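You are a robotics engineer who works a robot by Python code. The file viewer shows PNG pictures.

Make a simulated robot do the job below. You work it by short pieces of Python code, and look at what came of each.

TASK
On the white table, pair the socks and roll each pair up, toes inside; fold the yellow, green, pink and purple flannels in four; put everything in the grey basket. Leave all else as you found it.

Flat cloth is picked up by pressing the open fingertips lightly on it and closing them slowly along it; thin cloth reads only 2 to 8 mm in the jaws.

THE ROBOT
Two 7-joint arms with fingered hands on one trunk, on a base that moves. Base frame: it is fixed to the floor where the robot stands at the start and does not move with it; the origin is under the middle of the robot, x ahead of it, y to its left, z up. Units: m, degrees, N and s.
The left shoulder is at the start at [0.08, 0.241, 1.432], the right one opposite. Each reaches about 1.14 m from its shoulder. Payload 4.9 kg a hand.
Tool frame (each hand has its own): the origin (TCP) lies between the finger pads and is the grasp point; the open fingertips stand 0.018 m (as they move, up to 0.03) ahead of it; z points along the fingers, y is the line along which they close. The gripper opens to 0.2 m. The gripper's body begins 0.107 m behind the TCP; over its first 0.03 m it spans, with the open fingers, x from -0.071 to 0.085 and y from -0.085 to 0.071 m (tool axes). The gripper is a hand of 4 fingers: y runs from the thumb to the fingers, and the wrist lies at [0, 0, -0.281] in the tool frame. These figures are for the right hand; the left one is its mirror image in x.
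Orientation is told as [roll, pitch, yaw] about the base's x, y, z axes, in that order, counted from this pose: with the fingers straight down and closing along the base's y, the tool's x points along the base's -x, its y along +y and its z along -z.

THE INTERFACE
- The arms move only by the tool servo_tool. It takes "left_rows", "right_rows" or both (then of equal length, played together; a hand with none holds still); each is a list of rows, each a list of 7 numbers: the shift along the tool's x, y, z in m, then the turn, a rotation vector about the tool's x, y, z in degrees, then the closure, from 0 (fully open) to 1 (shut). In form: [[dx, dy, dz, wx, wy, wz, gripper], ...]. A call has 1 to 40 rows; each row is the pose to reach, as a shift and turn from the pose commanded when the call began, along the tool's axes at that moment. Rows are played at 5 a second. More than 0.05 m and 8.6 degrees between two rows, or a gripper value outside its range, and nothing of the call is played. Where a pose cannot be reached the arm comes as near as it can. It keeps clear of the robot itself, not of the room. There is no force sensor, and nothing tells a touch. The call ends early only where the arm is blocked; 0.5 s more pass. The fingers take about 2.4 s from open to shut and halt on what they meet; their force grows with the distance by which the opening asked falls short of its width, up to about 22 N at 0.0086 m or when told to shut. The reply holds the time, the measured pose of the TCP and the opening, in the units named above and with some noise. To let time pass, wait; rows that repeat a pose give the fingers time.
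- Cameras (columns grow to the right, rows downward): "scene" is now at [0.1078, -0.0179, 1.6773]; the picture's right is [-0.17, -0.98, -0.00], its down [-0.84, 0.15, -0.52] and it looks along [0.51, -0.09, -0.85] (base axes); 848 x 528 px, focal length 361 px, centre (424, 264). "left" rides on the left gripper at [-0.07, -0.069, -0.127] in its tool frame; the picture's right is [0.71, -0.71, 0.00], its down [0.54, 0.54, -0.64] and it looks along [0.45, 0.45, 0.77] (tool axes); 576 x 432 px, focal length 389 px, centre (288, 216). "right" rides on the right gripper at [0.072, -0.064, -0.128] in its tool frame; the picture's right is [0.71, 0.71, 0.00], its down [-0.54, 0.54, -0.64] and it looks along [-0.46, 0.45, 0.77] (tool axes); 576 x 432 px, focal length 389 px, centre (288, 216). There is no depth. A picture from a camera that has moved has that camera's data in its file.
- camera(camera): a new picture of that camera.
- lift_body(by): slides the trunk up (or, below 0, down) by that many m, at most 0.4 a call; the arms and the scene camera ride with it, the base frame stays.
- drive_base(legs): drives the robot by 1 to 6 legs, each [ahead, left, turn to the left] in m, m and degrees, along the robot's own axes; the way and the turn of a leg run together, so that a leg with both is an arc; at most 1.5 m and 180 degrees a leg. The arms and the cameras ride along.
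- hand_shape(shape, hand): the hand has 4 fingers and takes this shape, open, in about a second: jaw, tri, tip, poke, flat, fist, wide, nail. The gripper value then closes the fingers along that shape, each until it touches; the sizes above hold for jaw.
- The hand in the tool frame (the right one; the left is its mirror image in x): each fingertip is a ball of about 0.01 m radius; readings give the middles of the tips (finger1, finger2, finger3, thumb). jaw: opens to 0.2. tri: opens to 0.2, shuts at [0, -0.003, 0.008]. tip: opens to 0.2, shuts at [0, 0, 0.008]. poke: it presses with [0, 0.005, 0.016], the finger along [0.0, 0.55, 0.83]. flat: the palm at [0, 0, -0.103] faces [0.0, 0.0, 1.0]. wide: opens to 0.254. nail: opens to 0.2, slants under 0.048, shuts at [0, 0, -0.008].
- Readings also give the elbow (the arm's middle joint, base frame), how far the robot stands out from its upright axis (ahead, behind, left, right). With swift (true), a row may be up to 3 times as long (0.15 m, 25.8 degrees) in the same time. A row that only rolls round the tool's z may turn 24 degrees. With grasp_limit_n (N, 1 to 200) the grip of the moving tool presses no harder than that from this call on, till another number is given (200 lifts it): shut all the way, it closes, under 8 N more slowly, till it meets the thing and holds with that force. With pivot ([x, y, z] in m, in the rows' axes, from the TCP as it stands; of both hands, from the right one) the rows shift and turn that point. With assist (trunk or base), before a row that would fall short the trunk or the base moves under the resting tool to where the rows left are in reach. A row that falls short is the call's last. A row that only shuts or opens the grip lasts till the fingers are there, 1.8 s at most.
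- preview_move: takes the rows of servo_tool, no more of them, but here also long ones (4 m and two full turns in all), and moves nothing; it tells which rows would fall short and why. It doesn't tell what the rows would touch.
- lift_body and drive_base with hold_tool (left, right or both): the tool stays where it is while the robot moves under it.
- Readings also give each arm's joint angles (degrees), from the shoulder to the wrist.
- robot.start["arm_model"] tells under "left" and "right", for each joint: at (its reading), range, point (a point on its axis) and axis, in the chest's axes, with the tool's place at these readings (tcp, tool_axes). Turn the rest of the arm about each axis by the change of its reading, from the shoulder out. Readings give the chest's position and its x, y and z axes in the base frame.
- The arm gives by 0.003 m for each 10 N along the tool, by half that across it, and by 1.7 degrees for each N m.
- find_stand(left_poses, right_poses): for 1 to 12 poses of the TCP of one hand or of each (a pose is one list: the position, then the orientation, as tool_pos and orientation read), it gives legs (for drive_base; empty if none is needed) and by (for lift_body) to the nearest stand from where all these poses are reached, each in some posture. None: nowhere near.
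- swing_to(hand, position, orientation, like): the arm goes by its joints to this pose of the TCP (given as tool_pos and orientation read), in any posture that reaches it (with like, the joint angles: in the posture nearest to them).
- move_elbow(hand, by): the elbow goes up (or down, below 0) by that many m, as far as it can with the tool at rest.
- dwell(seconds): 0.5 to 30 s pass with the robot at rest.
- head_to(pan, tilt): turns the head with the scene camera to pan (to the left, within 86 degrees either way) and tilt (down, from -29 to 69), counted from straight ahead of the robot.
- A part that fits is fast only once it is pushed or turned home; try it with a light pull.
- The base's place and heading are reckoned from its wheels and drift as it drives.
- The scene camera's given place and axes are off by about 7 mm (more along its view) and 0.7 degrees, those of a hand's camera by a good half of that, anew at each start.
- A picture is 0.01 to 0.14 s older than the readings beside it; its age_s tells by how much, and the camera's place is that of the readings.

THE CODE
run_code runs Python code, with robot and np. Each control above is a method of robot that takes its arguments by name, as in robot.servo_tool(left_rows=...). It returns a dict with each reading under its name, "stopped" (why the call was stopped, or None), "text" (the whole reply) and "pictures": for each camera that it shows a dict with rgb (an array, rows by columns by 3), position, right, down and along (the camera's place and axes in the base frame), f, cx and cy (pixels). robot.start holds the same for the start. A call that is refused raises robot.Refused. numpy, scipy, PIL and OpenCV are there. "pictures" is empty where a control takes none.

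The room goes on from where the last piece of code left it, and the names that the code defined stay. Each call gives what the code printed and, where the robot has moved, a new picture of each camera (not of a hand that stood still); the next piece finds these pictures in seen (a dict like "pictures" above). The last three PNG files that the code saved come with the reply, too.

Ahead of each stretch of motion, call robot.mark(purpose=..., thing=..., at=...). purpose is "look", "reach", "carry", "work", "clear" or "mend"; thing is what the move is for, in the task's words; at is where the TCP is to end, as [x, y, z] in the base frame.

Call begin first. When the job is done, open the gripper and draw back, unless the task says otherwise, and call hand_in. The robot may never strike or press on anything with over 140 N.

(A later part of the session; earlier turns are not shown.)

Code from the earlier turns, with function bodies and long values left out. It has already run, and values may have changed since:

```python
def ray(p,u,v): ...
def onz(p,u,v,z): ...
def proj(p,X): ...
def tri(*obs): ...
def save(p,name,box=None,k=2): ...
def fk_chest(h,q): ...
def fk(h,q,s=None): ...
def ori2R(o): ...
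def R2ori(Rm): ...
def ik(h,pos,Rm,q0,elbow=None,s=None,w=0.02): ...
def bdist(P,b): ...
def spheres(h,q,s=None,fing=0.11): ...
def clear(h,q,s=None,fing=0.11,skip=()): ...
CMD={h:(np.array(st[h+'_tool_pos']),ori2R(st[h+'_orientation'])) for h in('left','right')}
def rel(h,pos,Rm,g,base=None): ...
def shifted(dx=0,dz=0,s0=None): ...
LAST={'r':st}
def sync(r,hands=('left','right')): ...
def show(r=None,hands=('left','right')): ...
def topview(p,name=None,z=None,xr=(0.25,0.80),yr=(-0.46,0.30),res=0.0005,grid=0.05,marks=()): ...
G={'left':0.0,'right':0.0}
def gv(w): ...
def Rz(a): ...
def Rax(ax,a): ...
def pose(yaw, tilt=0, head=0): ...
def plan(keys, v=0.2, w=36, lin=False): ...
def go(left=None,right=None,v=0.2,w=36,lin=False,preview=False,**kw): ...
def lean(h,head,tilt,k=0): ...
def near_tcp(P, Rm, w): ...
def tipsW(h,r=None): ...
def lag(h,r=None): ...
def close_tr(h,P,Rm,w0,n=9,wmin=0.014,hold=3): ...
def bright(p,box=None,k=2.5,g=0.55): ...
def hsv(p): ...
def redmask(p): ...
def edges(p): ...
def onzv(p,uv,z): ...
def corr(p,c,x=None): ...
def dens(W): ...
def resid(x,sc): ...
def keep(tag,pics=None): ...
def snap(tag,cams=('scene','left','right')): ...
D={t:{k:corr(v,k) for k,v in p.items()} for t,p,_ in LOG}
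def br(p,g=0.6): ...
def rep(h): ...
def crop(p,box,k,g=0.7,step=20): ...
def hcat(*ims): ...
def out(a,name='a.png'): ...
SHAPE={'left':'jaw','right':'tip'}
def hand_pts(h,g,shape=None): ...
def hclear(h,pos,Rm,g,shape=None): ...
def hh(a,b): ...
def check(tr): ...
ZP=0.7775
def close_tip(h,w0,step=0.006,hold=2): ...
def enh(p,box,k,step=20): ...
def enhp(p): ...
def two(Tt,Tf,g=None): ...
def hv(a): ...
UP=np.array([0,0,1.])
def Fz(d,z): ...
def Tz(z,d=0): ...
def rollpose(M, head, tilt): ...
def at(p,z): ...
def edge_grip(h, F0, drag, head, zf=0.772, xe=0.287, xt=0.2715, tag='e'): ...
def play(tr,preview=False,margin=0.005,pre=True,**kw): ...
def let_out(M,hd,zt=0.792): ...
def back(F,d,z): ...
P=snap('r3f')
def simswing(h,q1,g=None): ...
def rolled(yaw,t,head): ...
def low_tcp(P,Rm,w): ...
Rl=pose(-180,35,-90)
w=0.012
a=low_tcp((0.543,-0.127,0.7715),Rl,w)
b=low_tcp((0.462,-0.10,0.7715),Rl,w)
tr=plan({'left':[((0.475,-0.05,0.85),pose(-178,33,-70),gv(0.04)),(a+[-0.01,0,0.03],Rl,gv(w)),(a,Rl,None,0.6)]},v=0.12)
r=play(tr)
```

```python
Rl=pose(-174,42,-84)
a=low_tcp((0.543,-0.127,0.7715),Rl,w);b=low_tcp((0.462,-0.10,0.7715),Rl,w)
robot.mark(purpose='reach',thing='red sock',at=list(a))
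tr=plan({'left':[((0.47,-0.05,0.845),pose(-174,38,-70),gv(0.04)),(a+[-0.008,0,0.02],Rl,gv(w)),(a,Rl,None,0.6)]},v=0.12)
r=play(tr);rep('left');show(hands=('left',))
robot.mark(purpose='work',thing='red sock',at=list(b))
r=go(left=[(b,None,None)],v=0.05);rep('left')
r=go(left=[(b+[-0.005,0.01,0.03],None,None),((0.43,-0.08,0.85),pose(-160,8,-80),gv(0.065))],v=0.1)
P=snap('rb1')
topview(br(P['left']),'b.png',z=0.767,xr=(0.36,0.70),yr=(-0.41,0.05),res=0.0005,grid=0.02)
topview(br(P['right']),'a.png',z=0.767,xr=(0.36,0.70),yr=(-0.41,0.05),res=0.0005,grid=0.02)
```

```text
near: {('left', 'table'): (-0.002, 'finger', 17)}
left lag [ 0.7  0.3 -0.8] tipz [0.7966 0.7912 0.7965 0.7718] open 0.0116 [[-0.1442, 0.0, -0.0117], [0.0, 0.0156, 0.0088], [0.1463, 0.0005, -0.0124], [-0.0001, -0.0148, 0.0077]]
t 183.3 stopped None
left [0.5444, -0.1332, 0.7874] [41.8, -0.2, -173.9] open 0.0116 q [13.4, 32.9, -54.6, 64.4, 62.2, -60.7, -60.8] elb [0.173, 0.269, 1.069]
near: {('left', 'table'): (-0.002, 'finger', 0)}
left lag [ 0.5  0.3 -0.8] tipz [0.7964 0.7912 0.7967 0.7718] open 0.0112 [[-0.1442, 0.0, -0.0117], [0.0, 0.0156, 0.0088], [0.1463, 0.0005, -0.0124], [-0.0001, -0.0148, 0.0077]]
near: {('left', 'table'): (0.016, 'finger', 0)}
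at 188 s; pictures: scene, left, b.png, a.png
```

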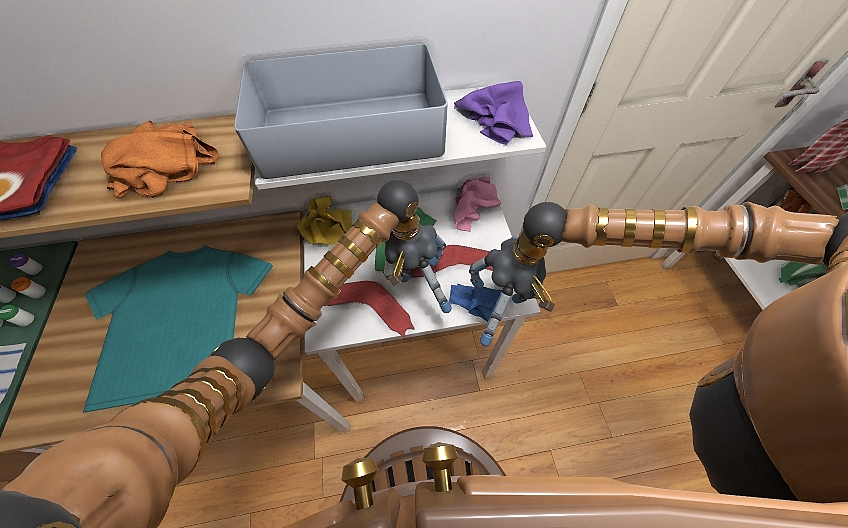

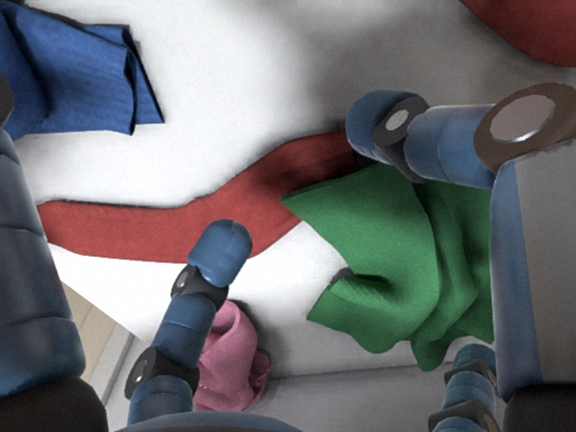

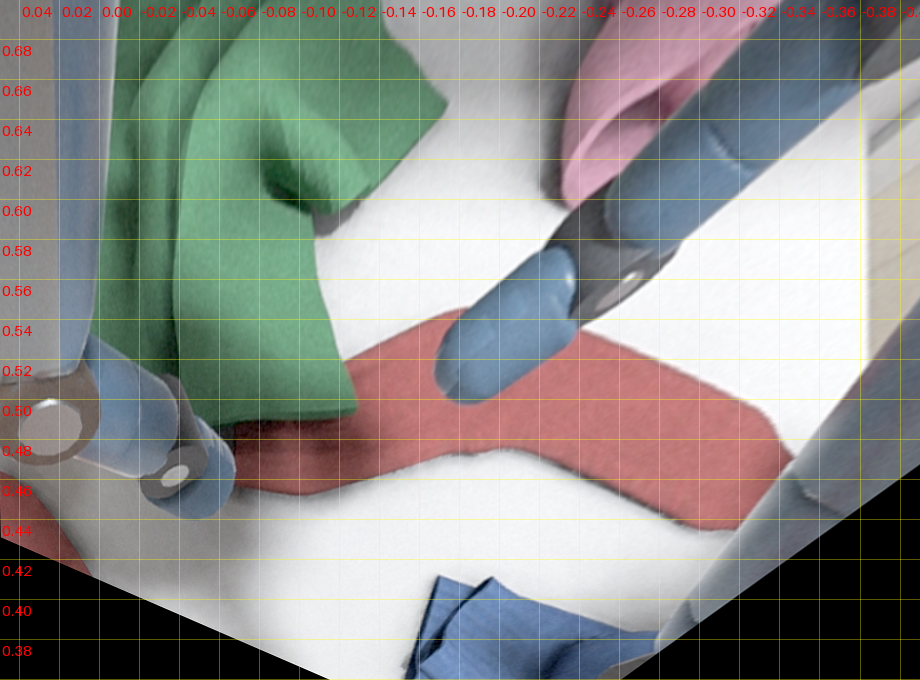

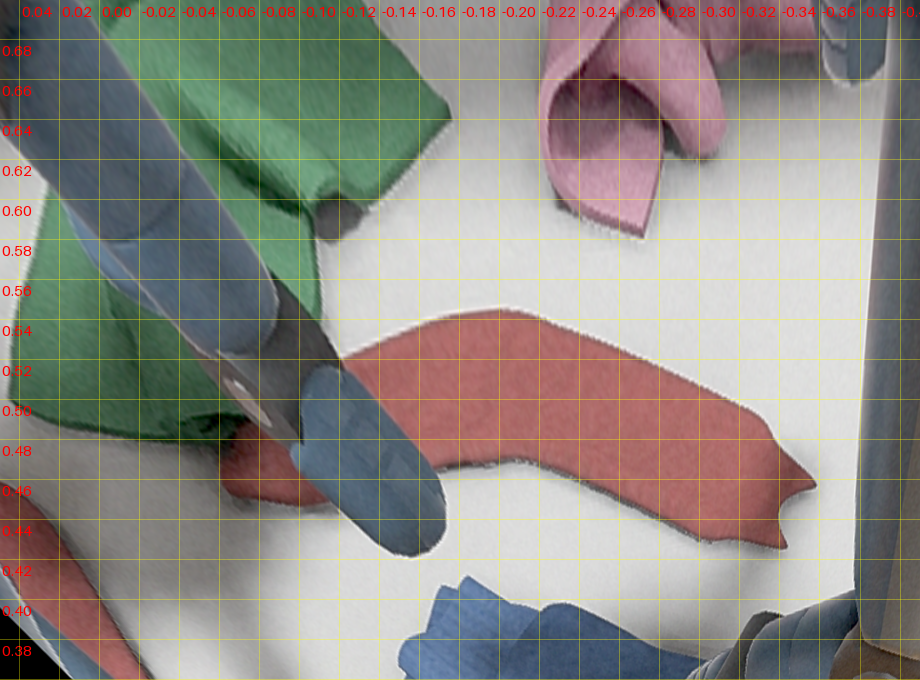

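```python
robot.mark(purpose='reach',thing='red sock',at=[0.467,-0.102,ZP])
r=go(left=[((0.462,-0.102,0.805),pose(-176),gv(0.055)),((0.467,-0.102,ZP),None,None,0.7)],v=0.1);rep('left');snap('rb2',('left',))
r=play({'left':close_tip('left',0.055)});rep('left');P=snap('rb3',('left',))
out(hcat(*[bright(D[t]['left'],(130,40,470,300),2.2) for t in('rb2','rb3')]))
```

```text
near: {('left', 'shelf'): (0.023, 'wrist', 2), ('left', 'table'): (-0.003, 'finger', 6)}
left lag [ 0.6 -0.2  2. ] tipz [0.7932 0.7725 0.7896 0.7714] open 0.0551 [[-0.1463, -0.0003, -0.0134], [-0.0003, 0.0351, 0.0069], [0.1443, -0.0005, -0.0104], [-0.0007, -0.0363, 0.0082]]
near: {('left', 'table'): (-0.003, 'finger', 0)}
left lag [0.9 0.1 0.6] tipz [0.7713 0.7744 0.7738 0.7723] open 0.0122 [[-0.1154, 0.0002, 0.0062], [0.0002, 0.0084, 0.0037], [0.1178, 0.0002, 0.0049], [-0.0004, -0.0112, 0.0058]]
at 193 s; pictures: scene, left, a.png
```

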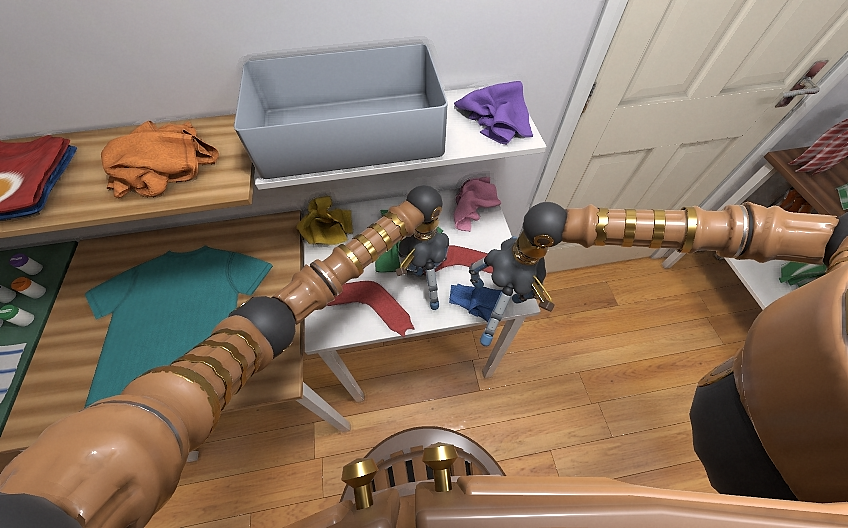

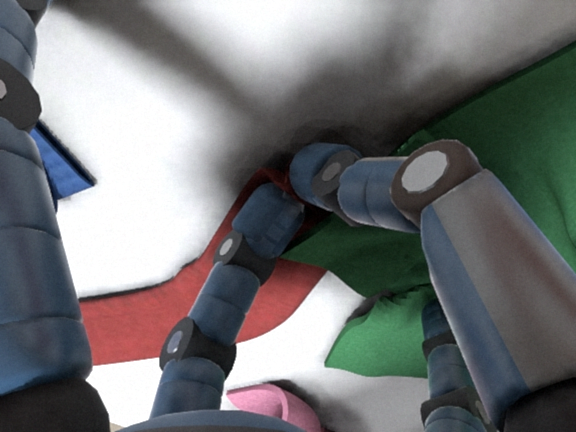

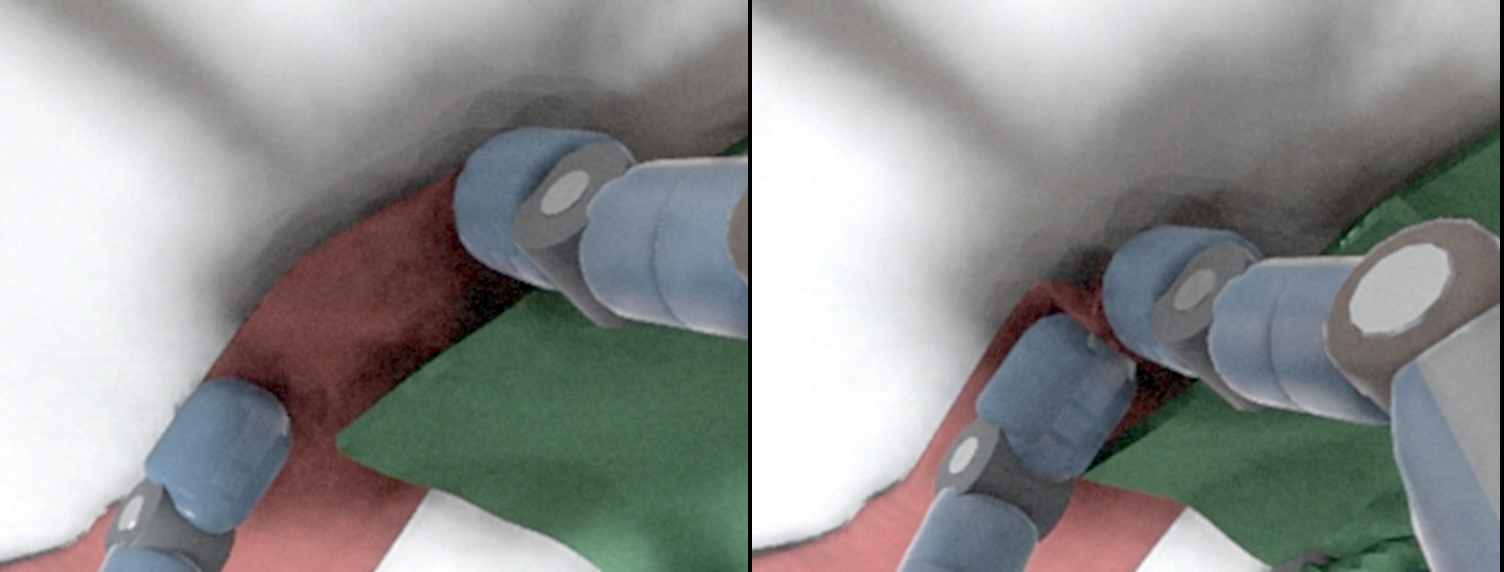

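```python
robot.mark(purpose='carry',thing='red sock',at=[0.44,-0.04,0.805])
r=go(left=[((0.46,-0.095,0.795),None,None,0.6),((0.435,-0.04,0.805),None,None)],v=0.07);rep('left');P=snap('rb4')
```

```text
near: {('left', 'table'): (0.004, 'finger', 0)}
left lag [-0.4  0.   0.5] tipz [0.7993 0.8018 0.7997 0.7997] open 0.0122 [[-0.1154, 0.0002, 0.0062], [0.0002, 0.0084, 0.0037], [0.1158, 0.0003, 0.0058], [-0.0004, -0.0112, 0.0058]]
at 195 s; pictures: scene, left
```

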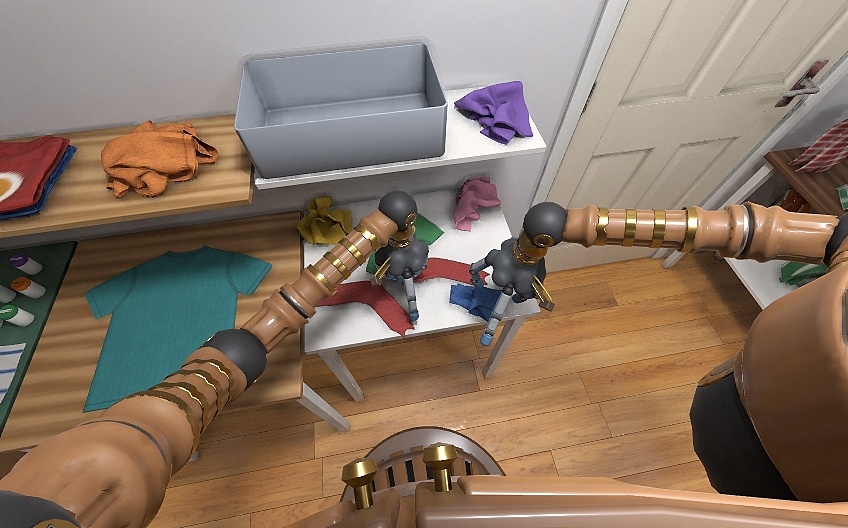

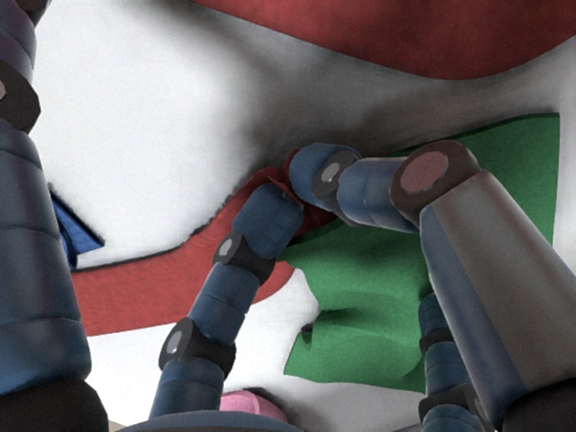

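```python
robot.mark(purpose='carry',thing='red sock',at=[0.42,0.03,0.86])
r=go(left=[((0.422,-0.03,0.85),None,None),((0.42,0.03,0.86),None,None)],v=0.07);rep('left');P=snap('rb5')
topview(br(P['right']),'a.png',z=0.767,xr=(0.30,0.70),yr=(-0.35,0.15),res=0.0005,grid=0.02)
```

```text
left lag [ 0.1  0.4 -0.2] tipz [0.8536 0.8561 0.854  0.854 ] open 0.0122 [[-0.1154, 0.0002, 0.0062], [0.0002, 0.0084, 0.0037], [0.1158, 0.0003, 0.0058], [-0.0004, -0.0112, 0.0058]]
at 198 s; pictures: scene, left, a.png
```

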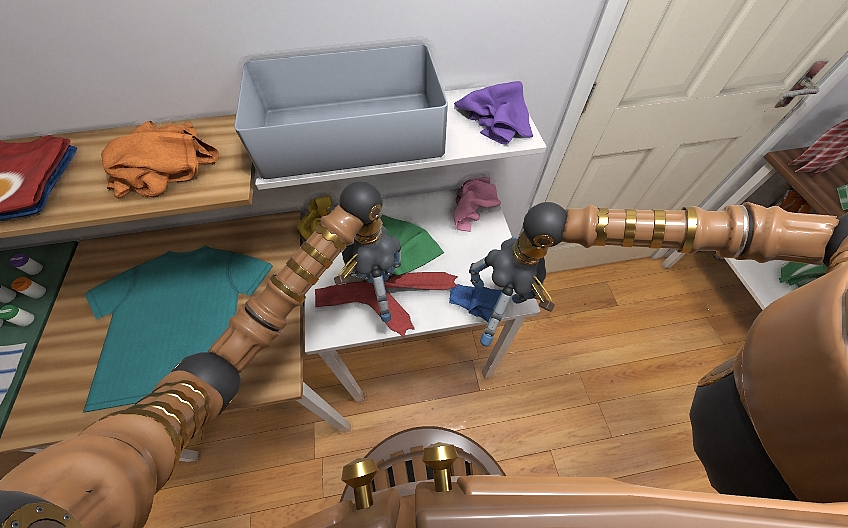

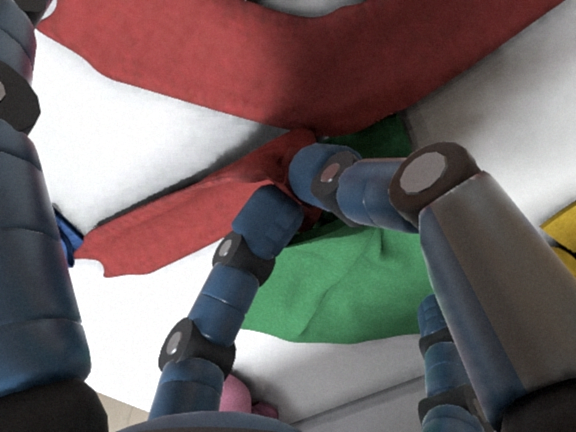

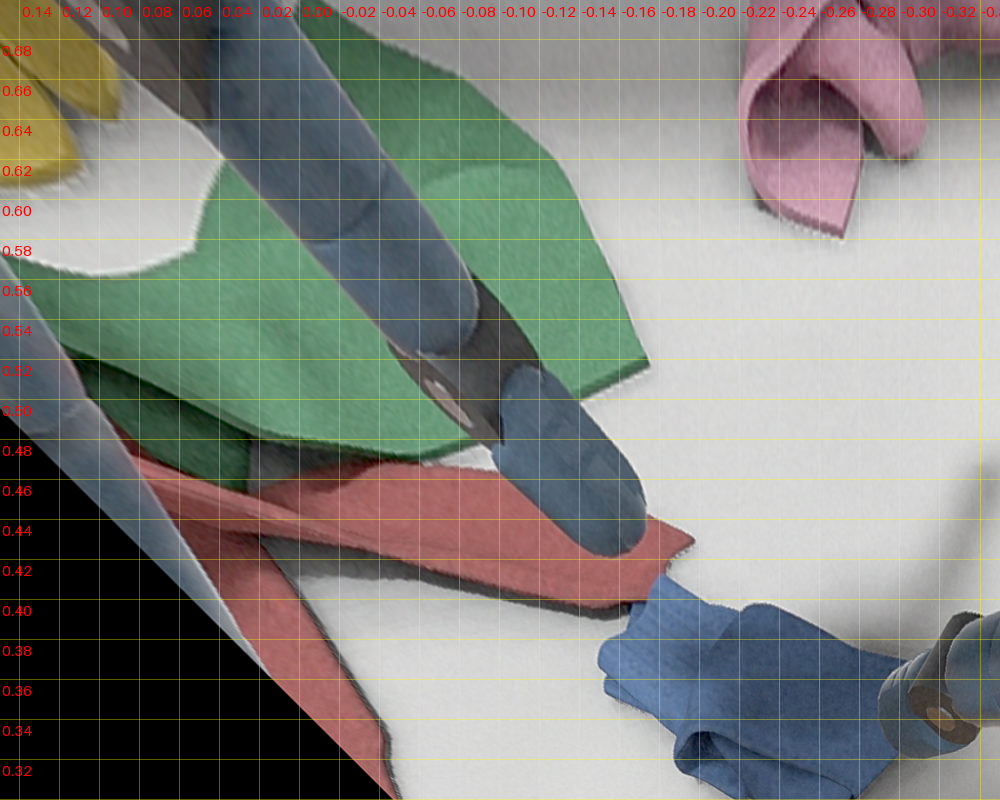

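```python
out(hcat(enh(P['left'],(200,90,450,300),3.4),enh(P['right'],(400,100,576,330),3)))
out(enh(P['scene'],(320,200,480,340),7),'b.png')
```

```text
at 198 s; pictures: a.png, b.png
```

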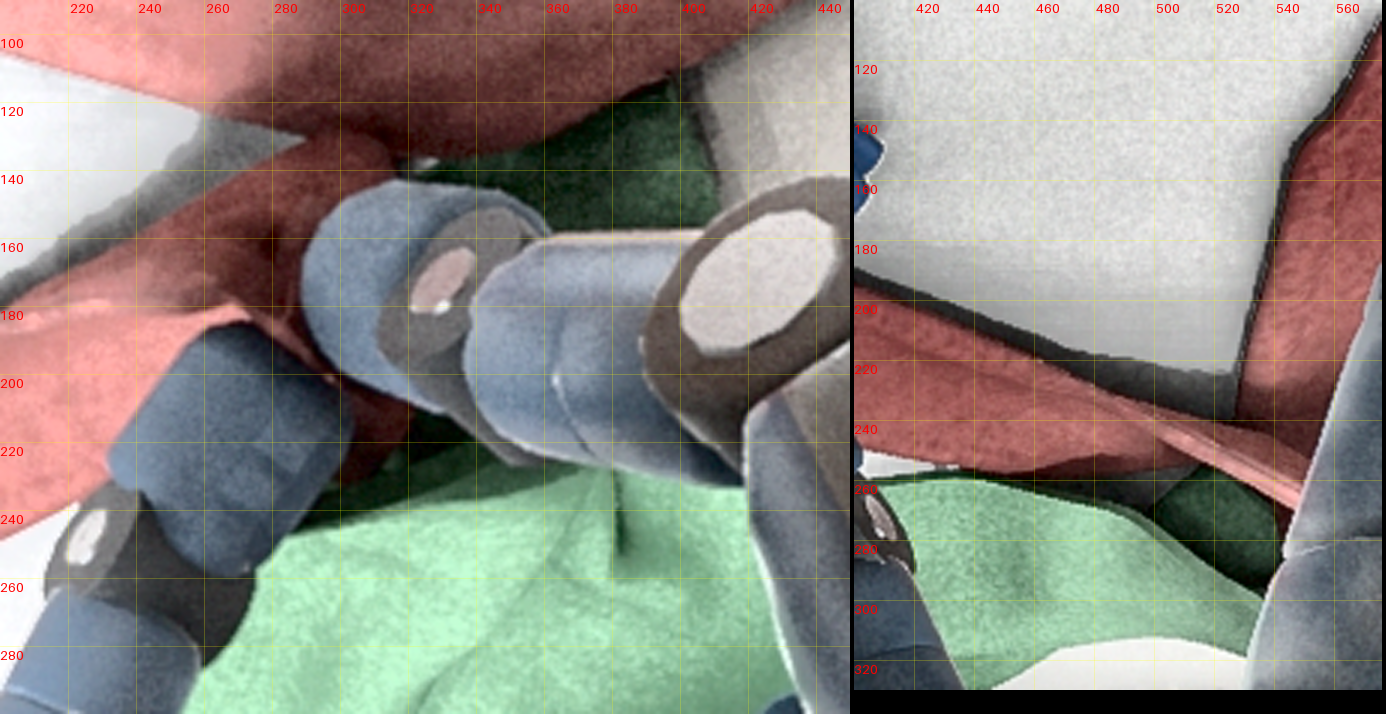

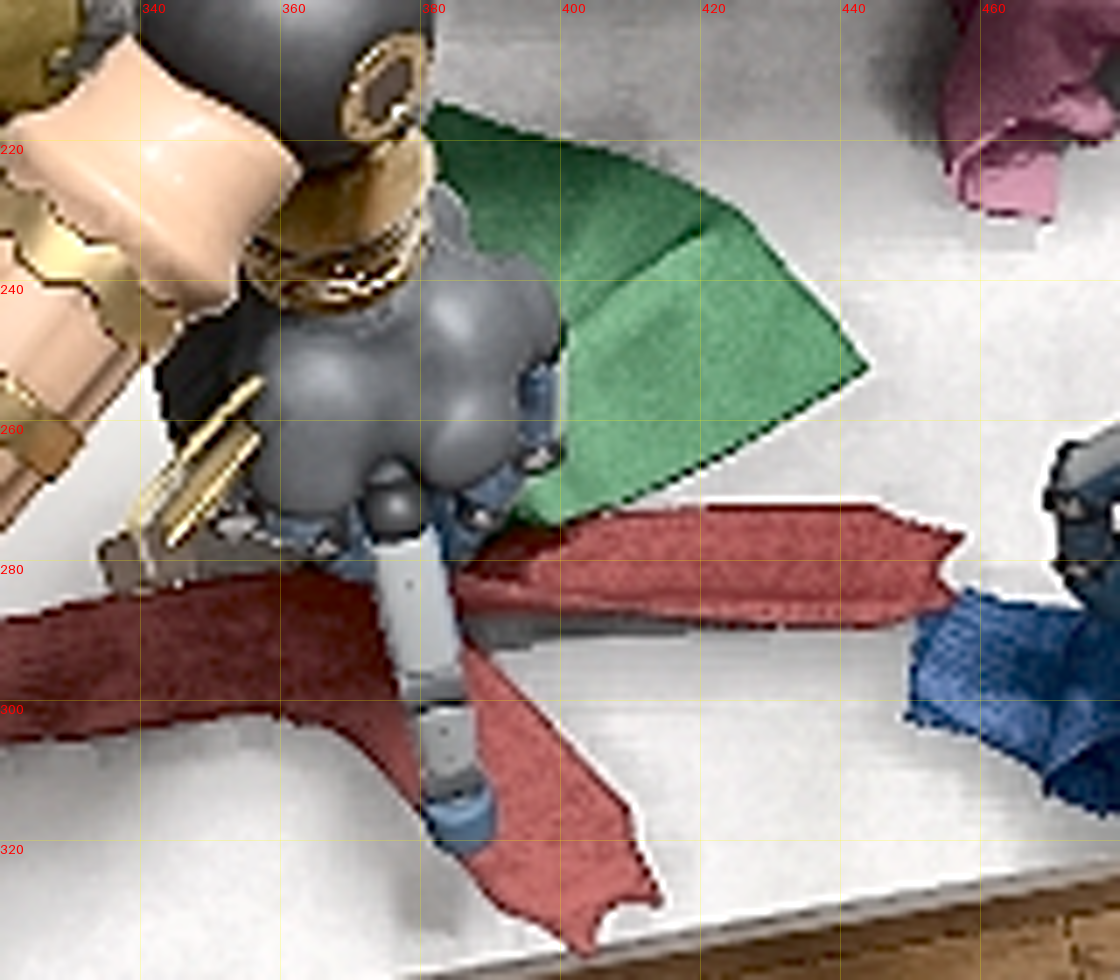

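```python
Rr=pose(-10,42,80);w=0.012
a=low_tcp((0.535,-0.135,0.7705),Rr,w);b=low_tcp((0.60,-0.175,0.7705),Rr,w)
robot.mark(purpose='mend',thing='green flannel',at=list(b))
r=go(right=[((0.44,-0.20,0.86),pose(-15,35,70),gv(0.03)),(a+[-0.008,0,0.02],Rr,gv(w)),(a,Rr,None,0.6)],v=0.12);rep('right')
r=go(right=[(b,None,None)],v=0.05);rep('right');rep('left');P=snap('gr1')
```

```text
near: {('right', 'table'): (-0.003, 'finger', 14)}
right lag [-1.3  0.2  0.7] tipz [0.7972 0.7928 0.7985 0.7728] open 0.0122 [[0.1442, -0.0003, -0.0125], [-0.0003, 0.0161, 0.0079], [-0.1461, 0.0001, -0.0146], [-0.0002, -0.014, 0.0077]]
near: {('right', 'wall'): (0.015, 'side', 7), ('right', 'table'): (-0.003, 'finger', 0)}
right lag [-1.4  0.9  1.5] tipz [0.7996 0.7937 0.7984 0.7727] open 0.0122 [[0.1459, 0.0003, -0.0134], [-0.0003, 0.0161, 0.0079], [-0.146, 0.001, -0.0132], [-0.0001, -0.0147, 0.0083]]
left lag [0.3 0.2 0. ] tipz [0.854  0.8563 0.854  0.8542] open 0.0122 [[-0.1154, 0.0002, 0.0062], [0.0002, 0.0084, 0.0037], [0.1158, 0.0003, 0.0058], [-0.0004, -0.0112, 0.0058]]
at 204 s; pictures: scene, right
```

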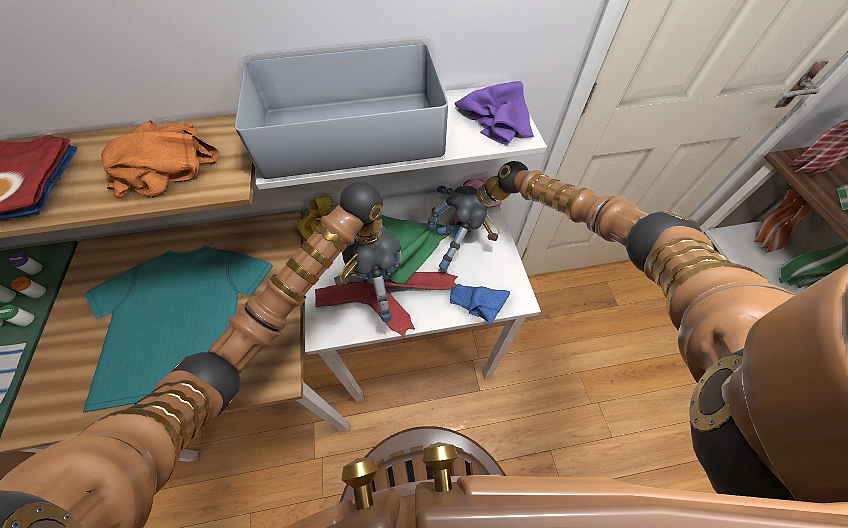

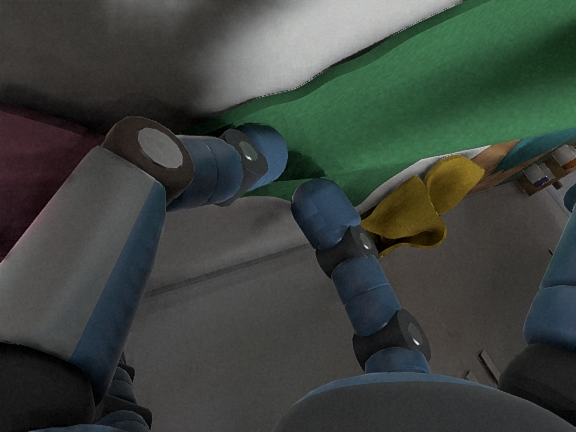

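```python
out(hcat(bright(P['left'],None,1.5,0.7),enh(P['scene'],(330,190,490,320),5)))
```

```text
at 204 s; pictures: a.png
```

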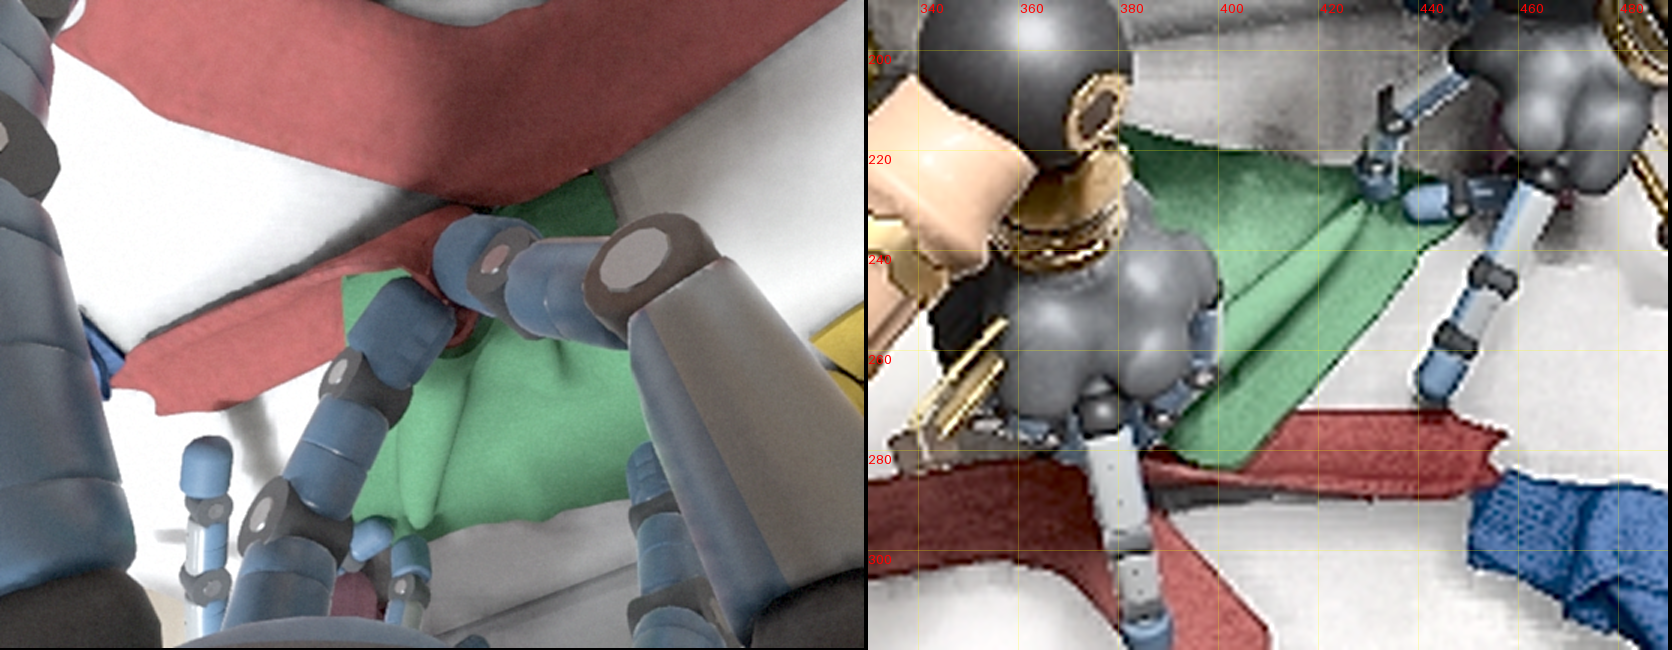

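```python
robot.mark(purpose='carry',thing='red sock',at=[0.415,0.09,0.85])
r=go(left=[((0.415,0.09,0.85),None,None)],v=0.05);rep('left');P=snap('gr2')
out(hcat(bright(P['left'],None,1.5,0.7),enh(P['scene'],(310,190,490,340),4.3)))
```

```text
left lag [-0.1 -0.8  0.4] tipz [0.8442 0.8463 0.8446 0.8446] open 0.0122 [[-0.1154, 0.0002, 0.0062], [0.0001, 0.0074, 0.0041], [0.1158, 0.0003, 0.0058], [-0.0004, -0.0112, 0.0058]]
at 206 s; pictures: scene, left, a.png
```

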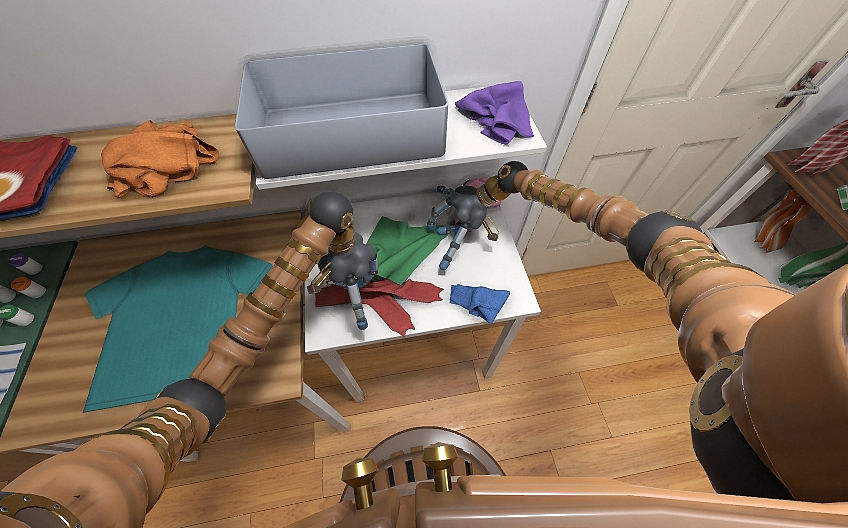

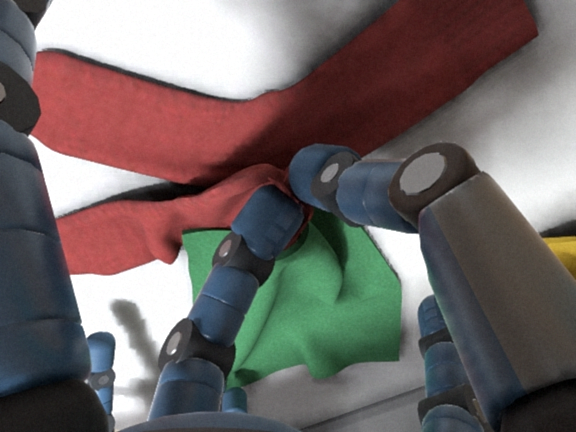

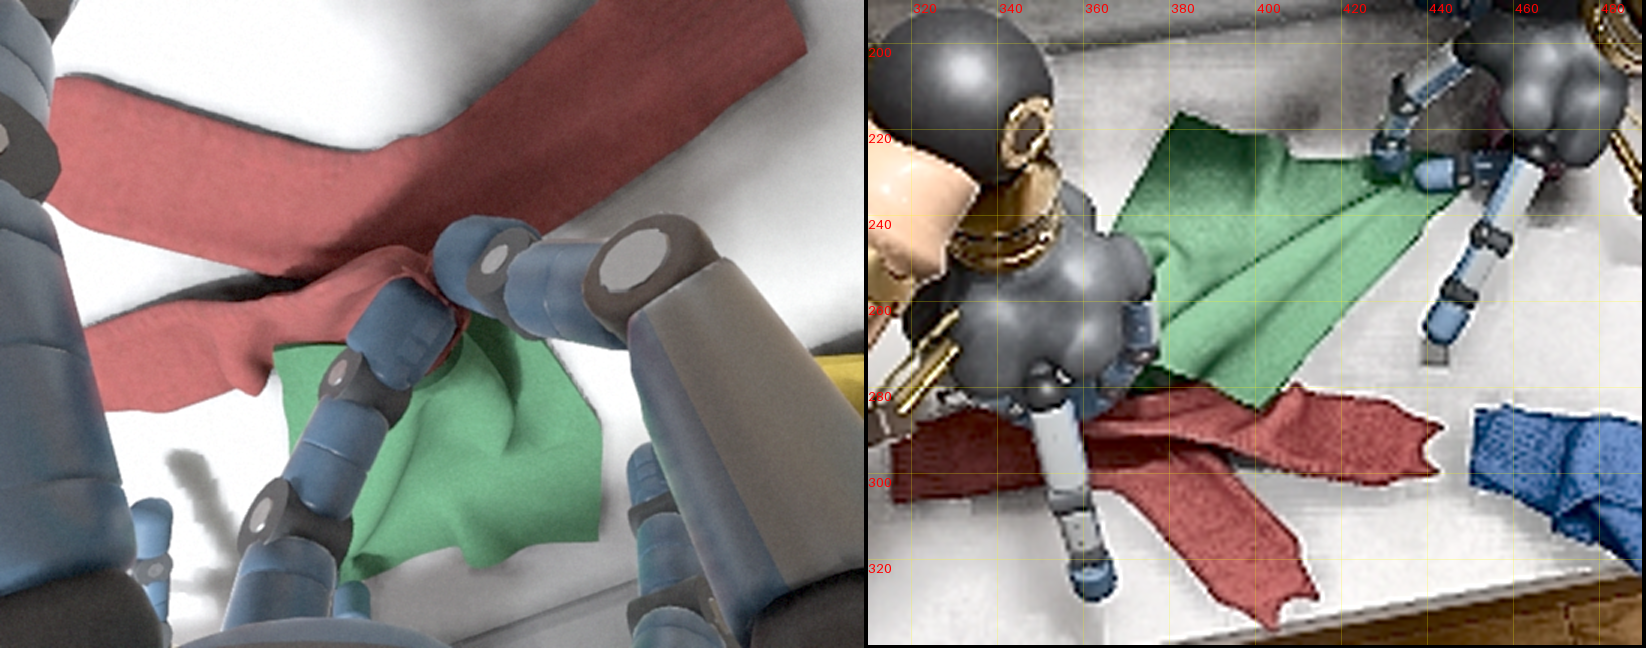

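```python
robot.mark(purpose='reach',thing='red sock',at=[0.385,-0.10,0.85])
p=CMD['right'][0]
r=go(left=[((0.415,0.105,0.835),None,None),((0.42,0.135,0.812),None,None)],right=[(p+[-0.02,0,0.025],None,None),((0.385,-0.125,0.86),pose(-15),gv(0.07))],v=0.12)
P=snap('rb6')
topview(br(P['right']),'a.png',z=0.767,xr=(0.26,0.56),yr=(-0.20,0.24),res=0.0004,grid=0.02)
```

```text
near: {('right', 'shelf'): (-0.018, 'wrist', 4), ('right', 'wall'): (0.024, 'side', 0), ('right', 'table'): (0.011, 'finger', 0)}
Traceback (most recent call last):
  File "code83", line 4, in <module>
    r=go(left=[((0.415,0.105,0.835),None,None),((0.42,0.135,0.812),None,None)],right=[(p+[-0.02,0,0.025],None,None),((0.385,-0.125,0.86),pose(-15),gv(0.07))],v=0.12)
  File "code10", line 63, in go
    return play(tr,preview,**kw)
  File "code60", line 10, in play
    return _play2(tr,preview,margin,**kw)
  File "code36", line 49, in play
    if (k=='table' and d<-0.012) or (k!='table' and d<margin): raise RuntimeError('too near, not played')
                                                               ^^^^^^^^^^^^^^^^^^^^^^^^^^^^^^^^^^^^^^^^^^
RuntimeError: too near, not played
at 206 s; pictures: scene
```

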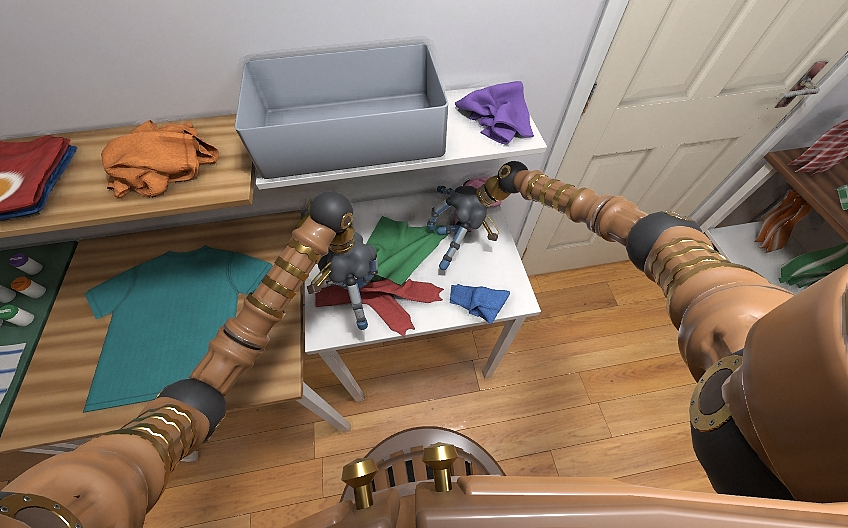

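```python
r=go(left=[((0.415,0.10,0.84),None,None),((0.417,0.118,0.825),None,None),((0.42,0.135,0.812),None,None)],right=[(p+[-0.02,0,0.025],None,None),((0.47,-0.15,0.835),pose(-12,32,78),gv(0.04)),((0.385,-0.125,0.86),pose(-15),gv(0.07))],v=0.12)
P=snap('rb6')
topview(br(P['right']),'a.png',z=0.767,xr=(0.26,0.56),yr=(-0.20,0.24),res=0.0004,grid=0.02)
```

```text
near: {('right', 'shelf'): (0.017, 'wrist', 3), ('right', 'wall'): (0.024, 'side', 0), ('right', 'table'): (0.012, 'finger', 0)}
at 209 s; pictures: scene, right, left, a.png
```

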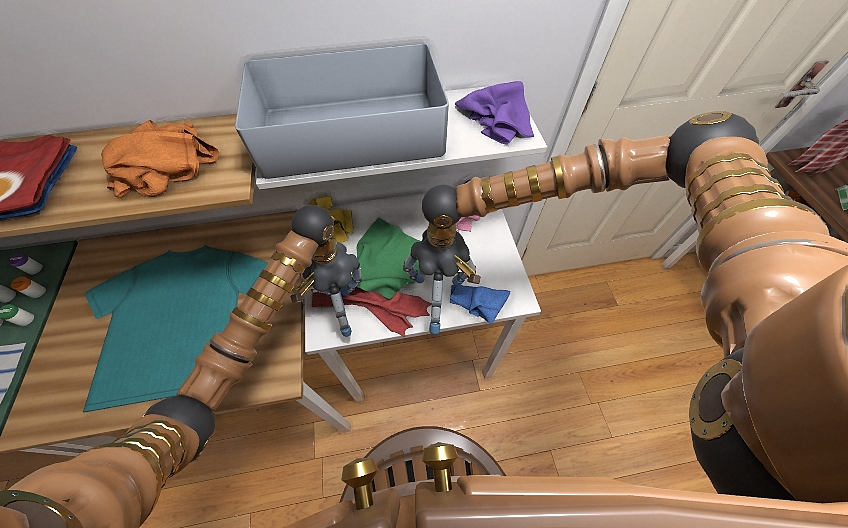

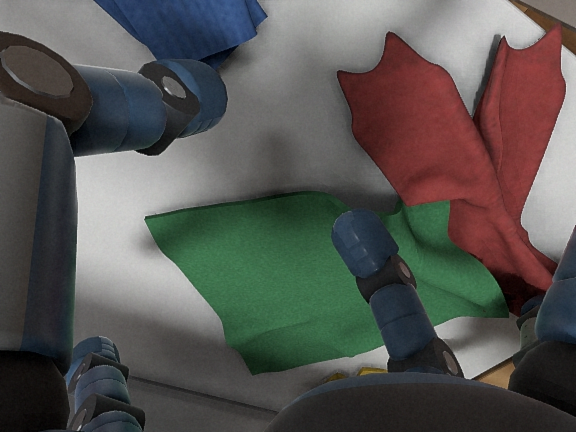

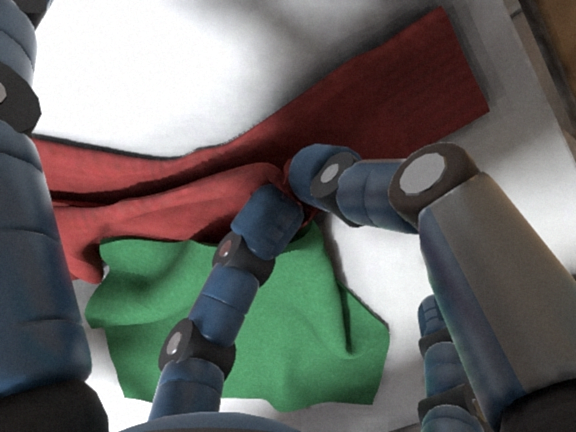

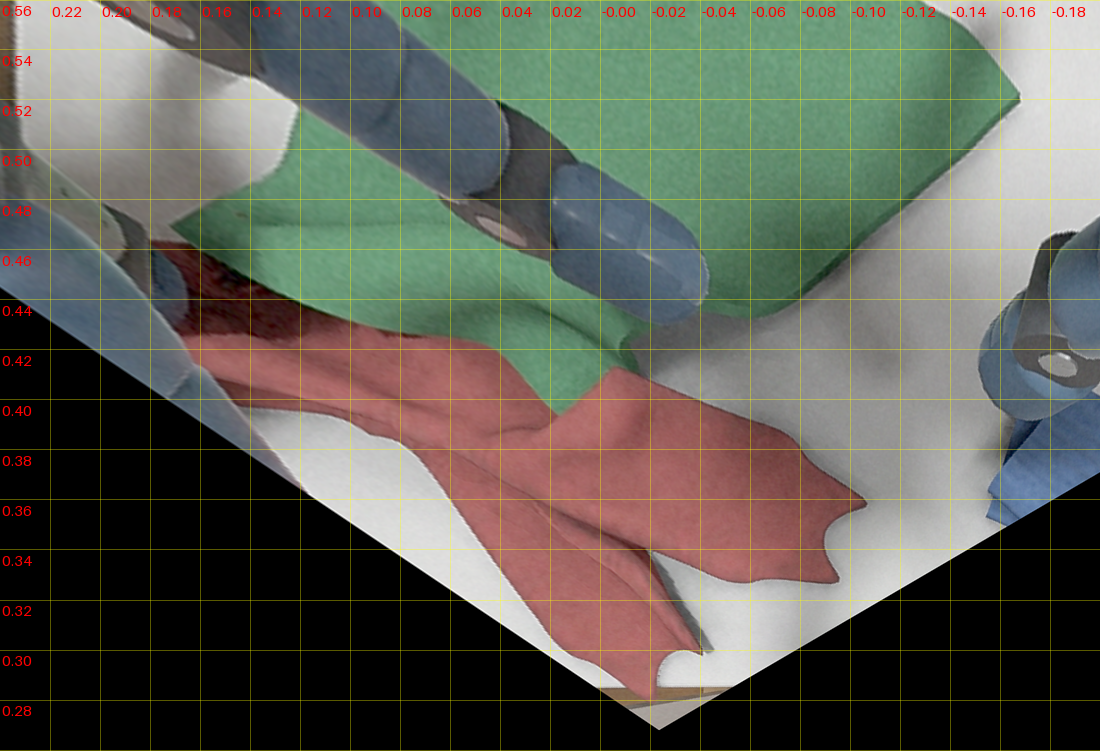

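```python
Rr=pose(-12,5,-12)
robot.mark(purpose='reach',thing='red sock',at=[0.358,-0.05,ZP])
r=go(right=[((0.358,-0.055,0.805),Rr,gv(0.052)),((0.358,-0.05,ZP-0.0005),None,None,0.7)],v=0.1);rep('right');snap('rb7',('right',))
r=play({'right':close_tip('right',0.052,step=0.005)});rep('right');P=snap('rb8',('right',))
out(hcat(*[bright(D[t]['right'],(130,40,470,300),2.2) for t in('rb7','rb8')]))
```

```text
near: {('right', 'table'): (-0.004, 'finger', 8)}
right lag [-0.5  1.7  2.7] tipz [0.7753 0.7724 0.8066 0.7721] open 0.0531 [[0.1408, -0.0002, -0.0089], [0.0008, 0.0343, 0.0072], [-0.146, 0.001, -0.0132], [0.0004, -0.0341, 0.0077]]
near: {('right', 'table'): (-0.004, 'finger', 0)}
right lag [-1.1  0.8 -0.1] tipz [0.7608 0.777  0.7889 0.7727] open 0.0155 [[0.1163, 0.0, 0.0054], [-0.0007, 0.004, 0.0], [-0.1284, -0.0004, -0.0001], [0.0003, -0.0099, 0.0042]]
at 216 s; pictures: scene, right, a.png
```

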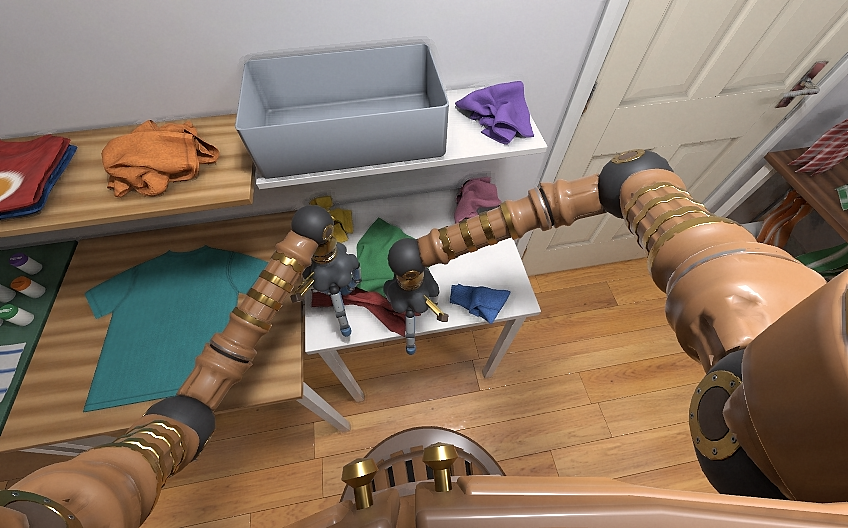

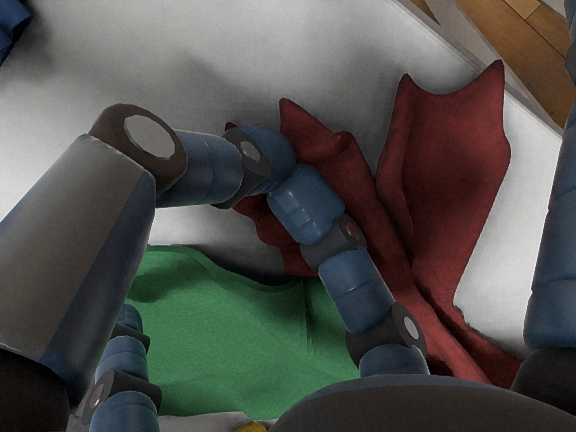

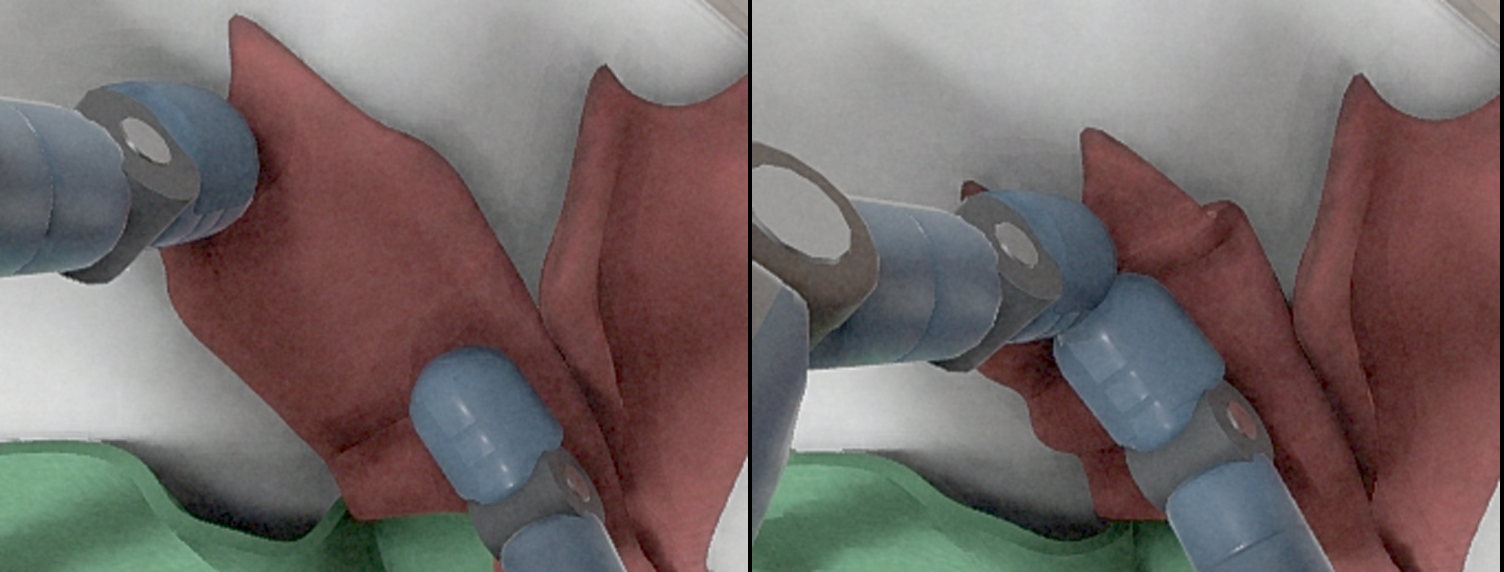

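```python
def pinch_tr(Rm,Pm,Ps,moving,z0=0.7700,z1=0.7668,step=0.005):
    # tips level; the tip at Ps stands still, the one at Pm travels to it. moving: -1 thumb, +1 finger
    Pm=at(Pm,0);Ps=at(Ps,0);d=np.linalg.norm(Ps-Pm);u=(Ps-Pm)/d;n=int(np.ceil((d-0.02)/step));tr=[]
    for s in np.linspace(0,1,n+1):
        dd=d+(0.02-d)*s;mid=at(Ps-u*max(dd,0.026)/2,z0+(z1-z0)*min(1,s*2))
        tr.append((mid-0.008*Rm[:,2],Rm,gv(dd-0.02)))
    return tr+[tr[-1]]*2
T0=np.array([0.350,-0.066,0]);F=np.array([0.372,0.002,0]);Rr=pose(-18,5,-18)
tr=pinch_tr(Rr,T0,F,-1);p,_,g=tr[0]
robot.mark(purpose='mend',thing='red sock',at=list(tr[-1][0]))
r=go(left=[(CMD['left'][0]+[0,0.0,0.004],None,None)]*3,right=[(CMD['right'][0]+0.012*UP,None,gv(0.025),0.6),(p+0.018*UP,Rr,g),(p,Rr,g,0.6)],v=0.08);rep('right');snap('rb7',('right',))
r=play({'right':tr[1:]});rep('right');P=snap('rb8',('right',))
out(hcat(*[bright(D[t]['right'],(130,40,470,300),2.2) for t in('rb7','rb8')]))
```

```text
near: {('right', 'table'): (-0.003, 'finger', 7)}
right lag [-0.5  1.2  2.2] tipz [0.7796 0.7723 0.8063 0.772 ] open 0.0518 [[0.1442, -0.0009, -0.0123], [0.0001, 0.0348, 0.0079], [-0.1464, 0.0003, -0.0131], [0.0005, -0.0355, 0.0083]]
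near: {('right', 'table'): (-0.006, 'finger', 4), ('both', 'hands'): (0.022, '', 9)}
right lag [-1.   0.5  3. ] tipz [0.7621 0.7725 0.783  0.7728] open 0.0106 [[0.1205, -0.0004, 0.0048], [-0.0004, 0.0101, 0.0053], [-0.1193, -0.0003, 0.0056], [-0.0004, -0.0093, 0.0051]]
at 222 s; pictures: scene, right, left, a.png
```

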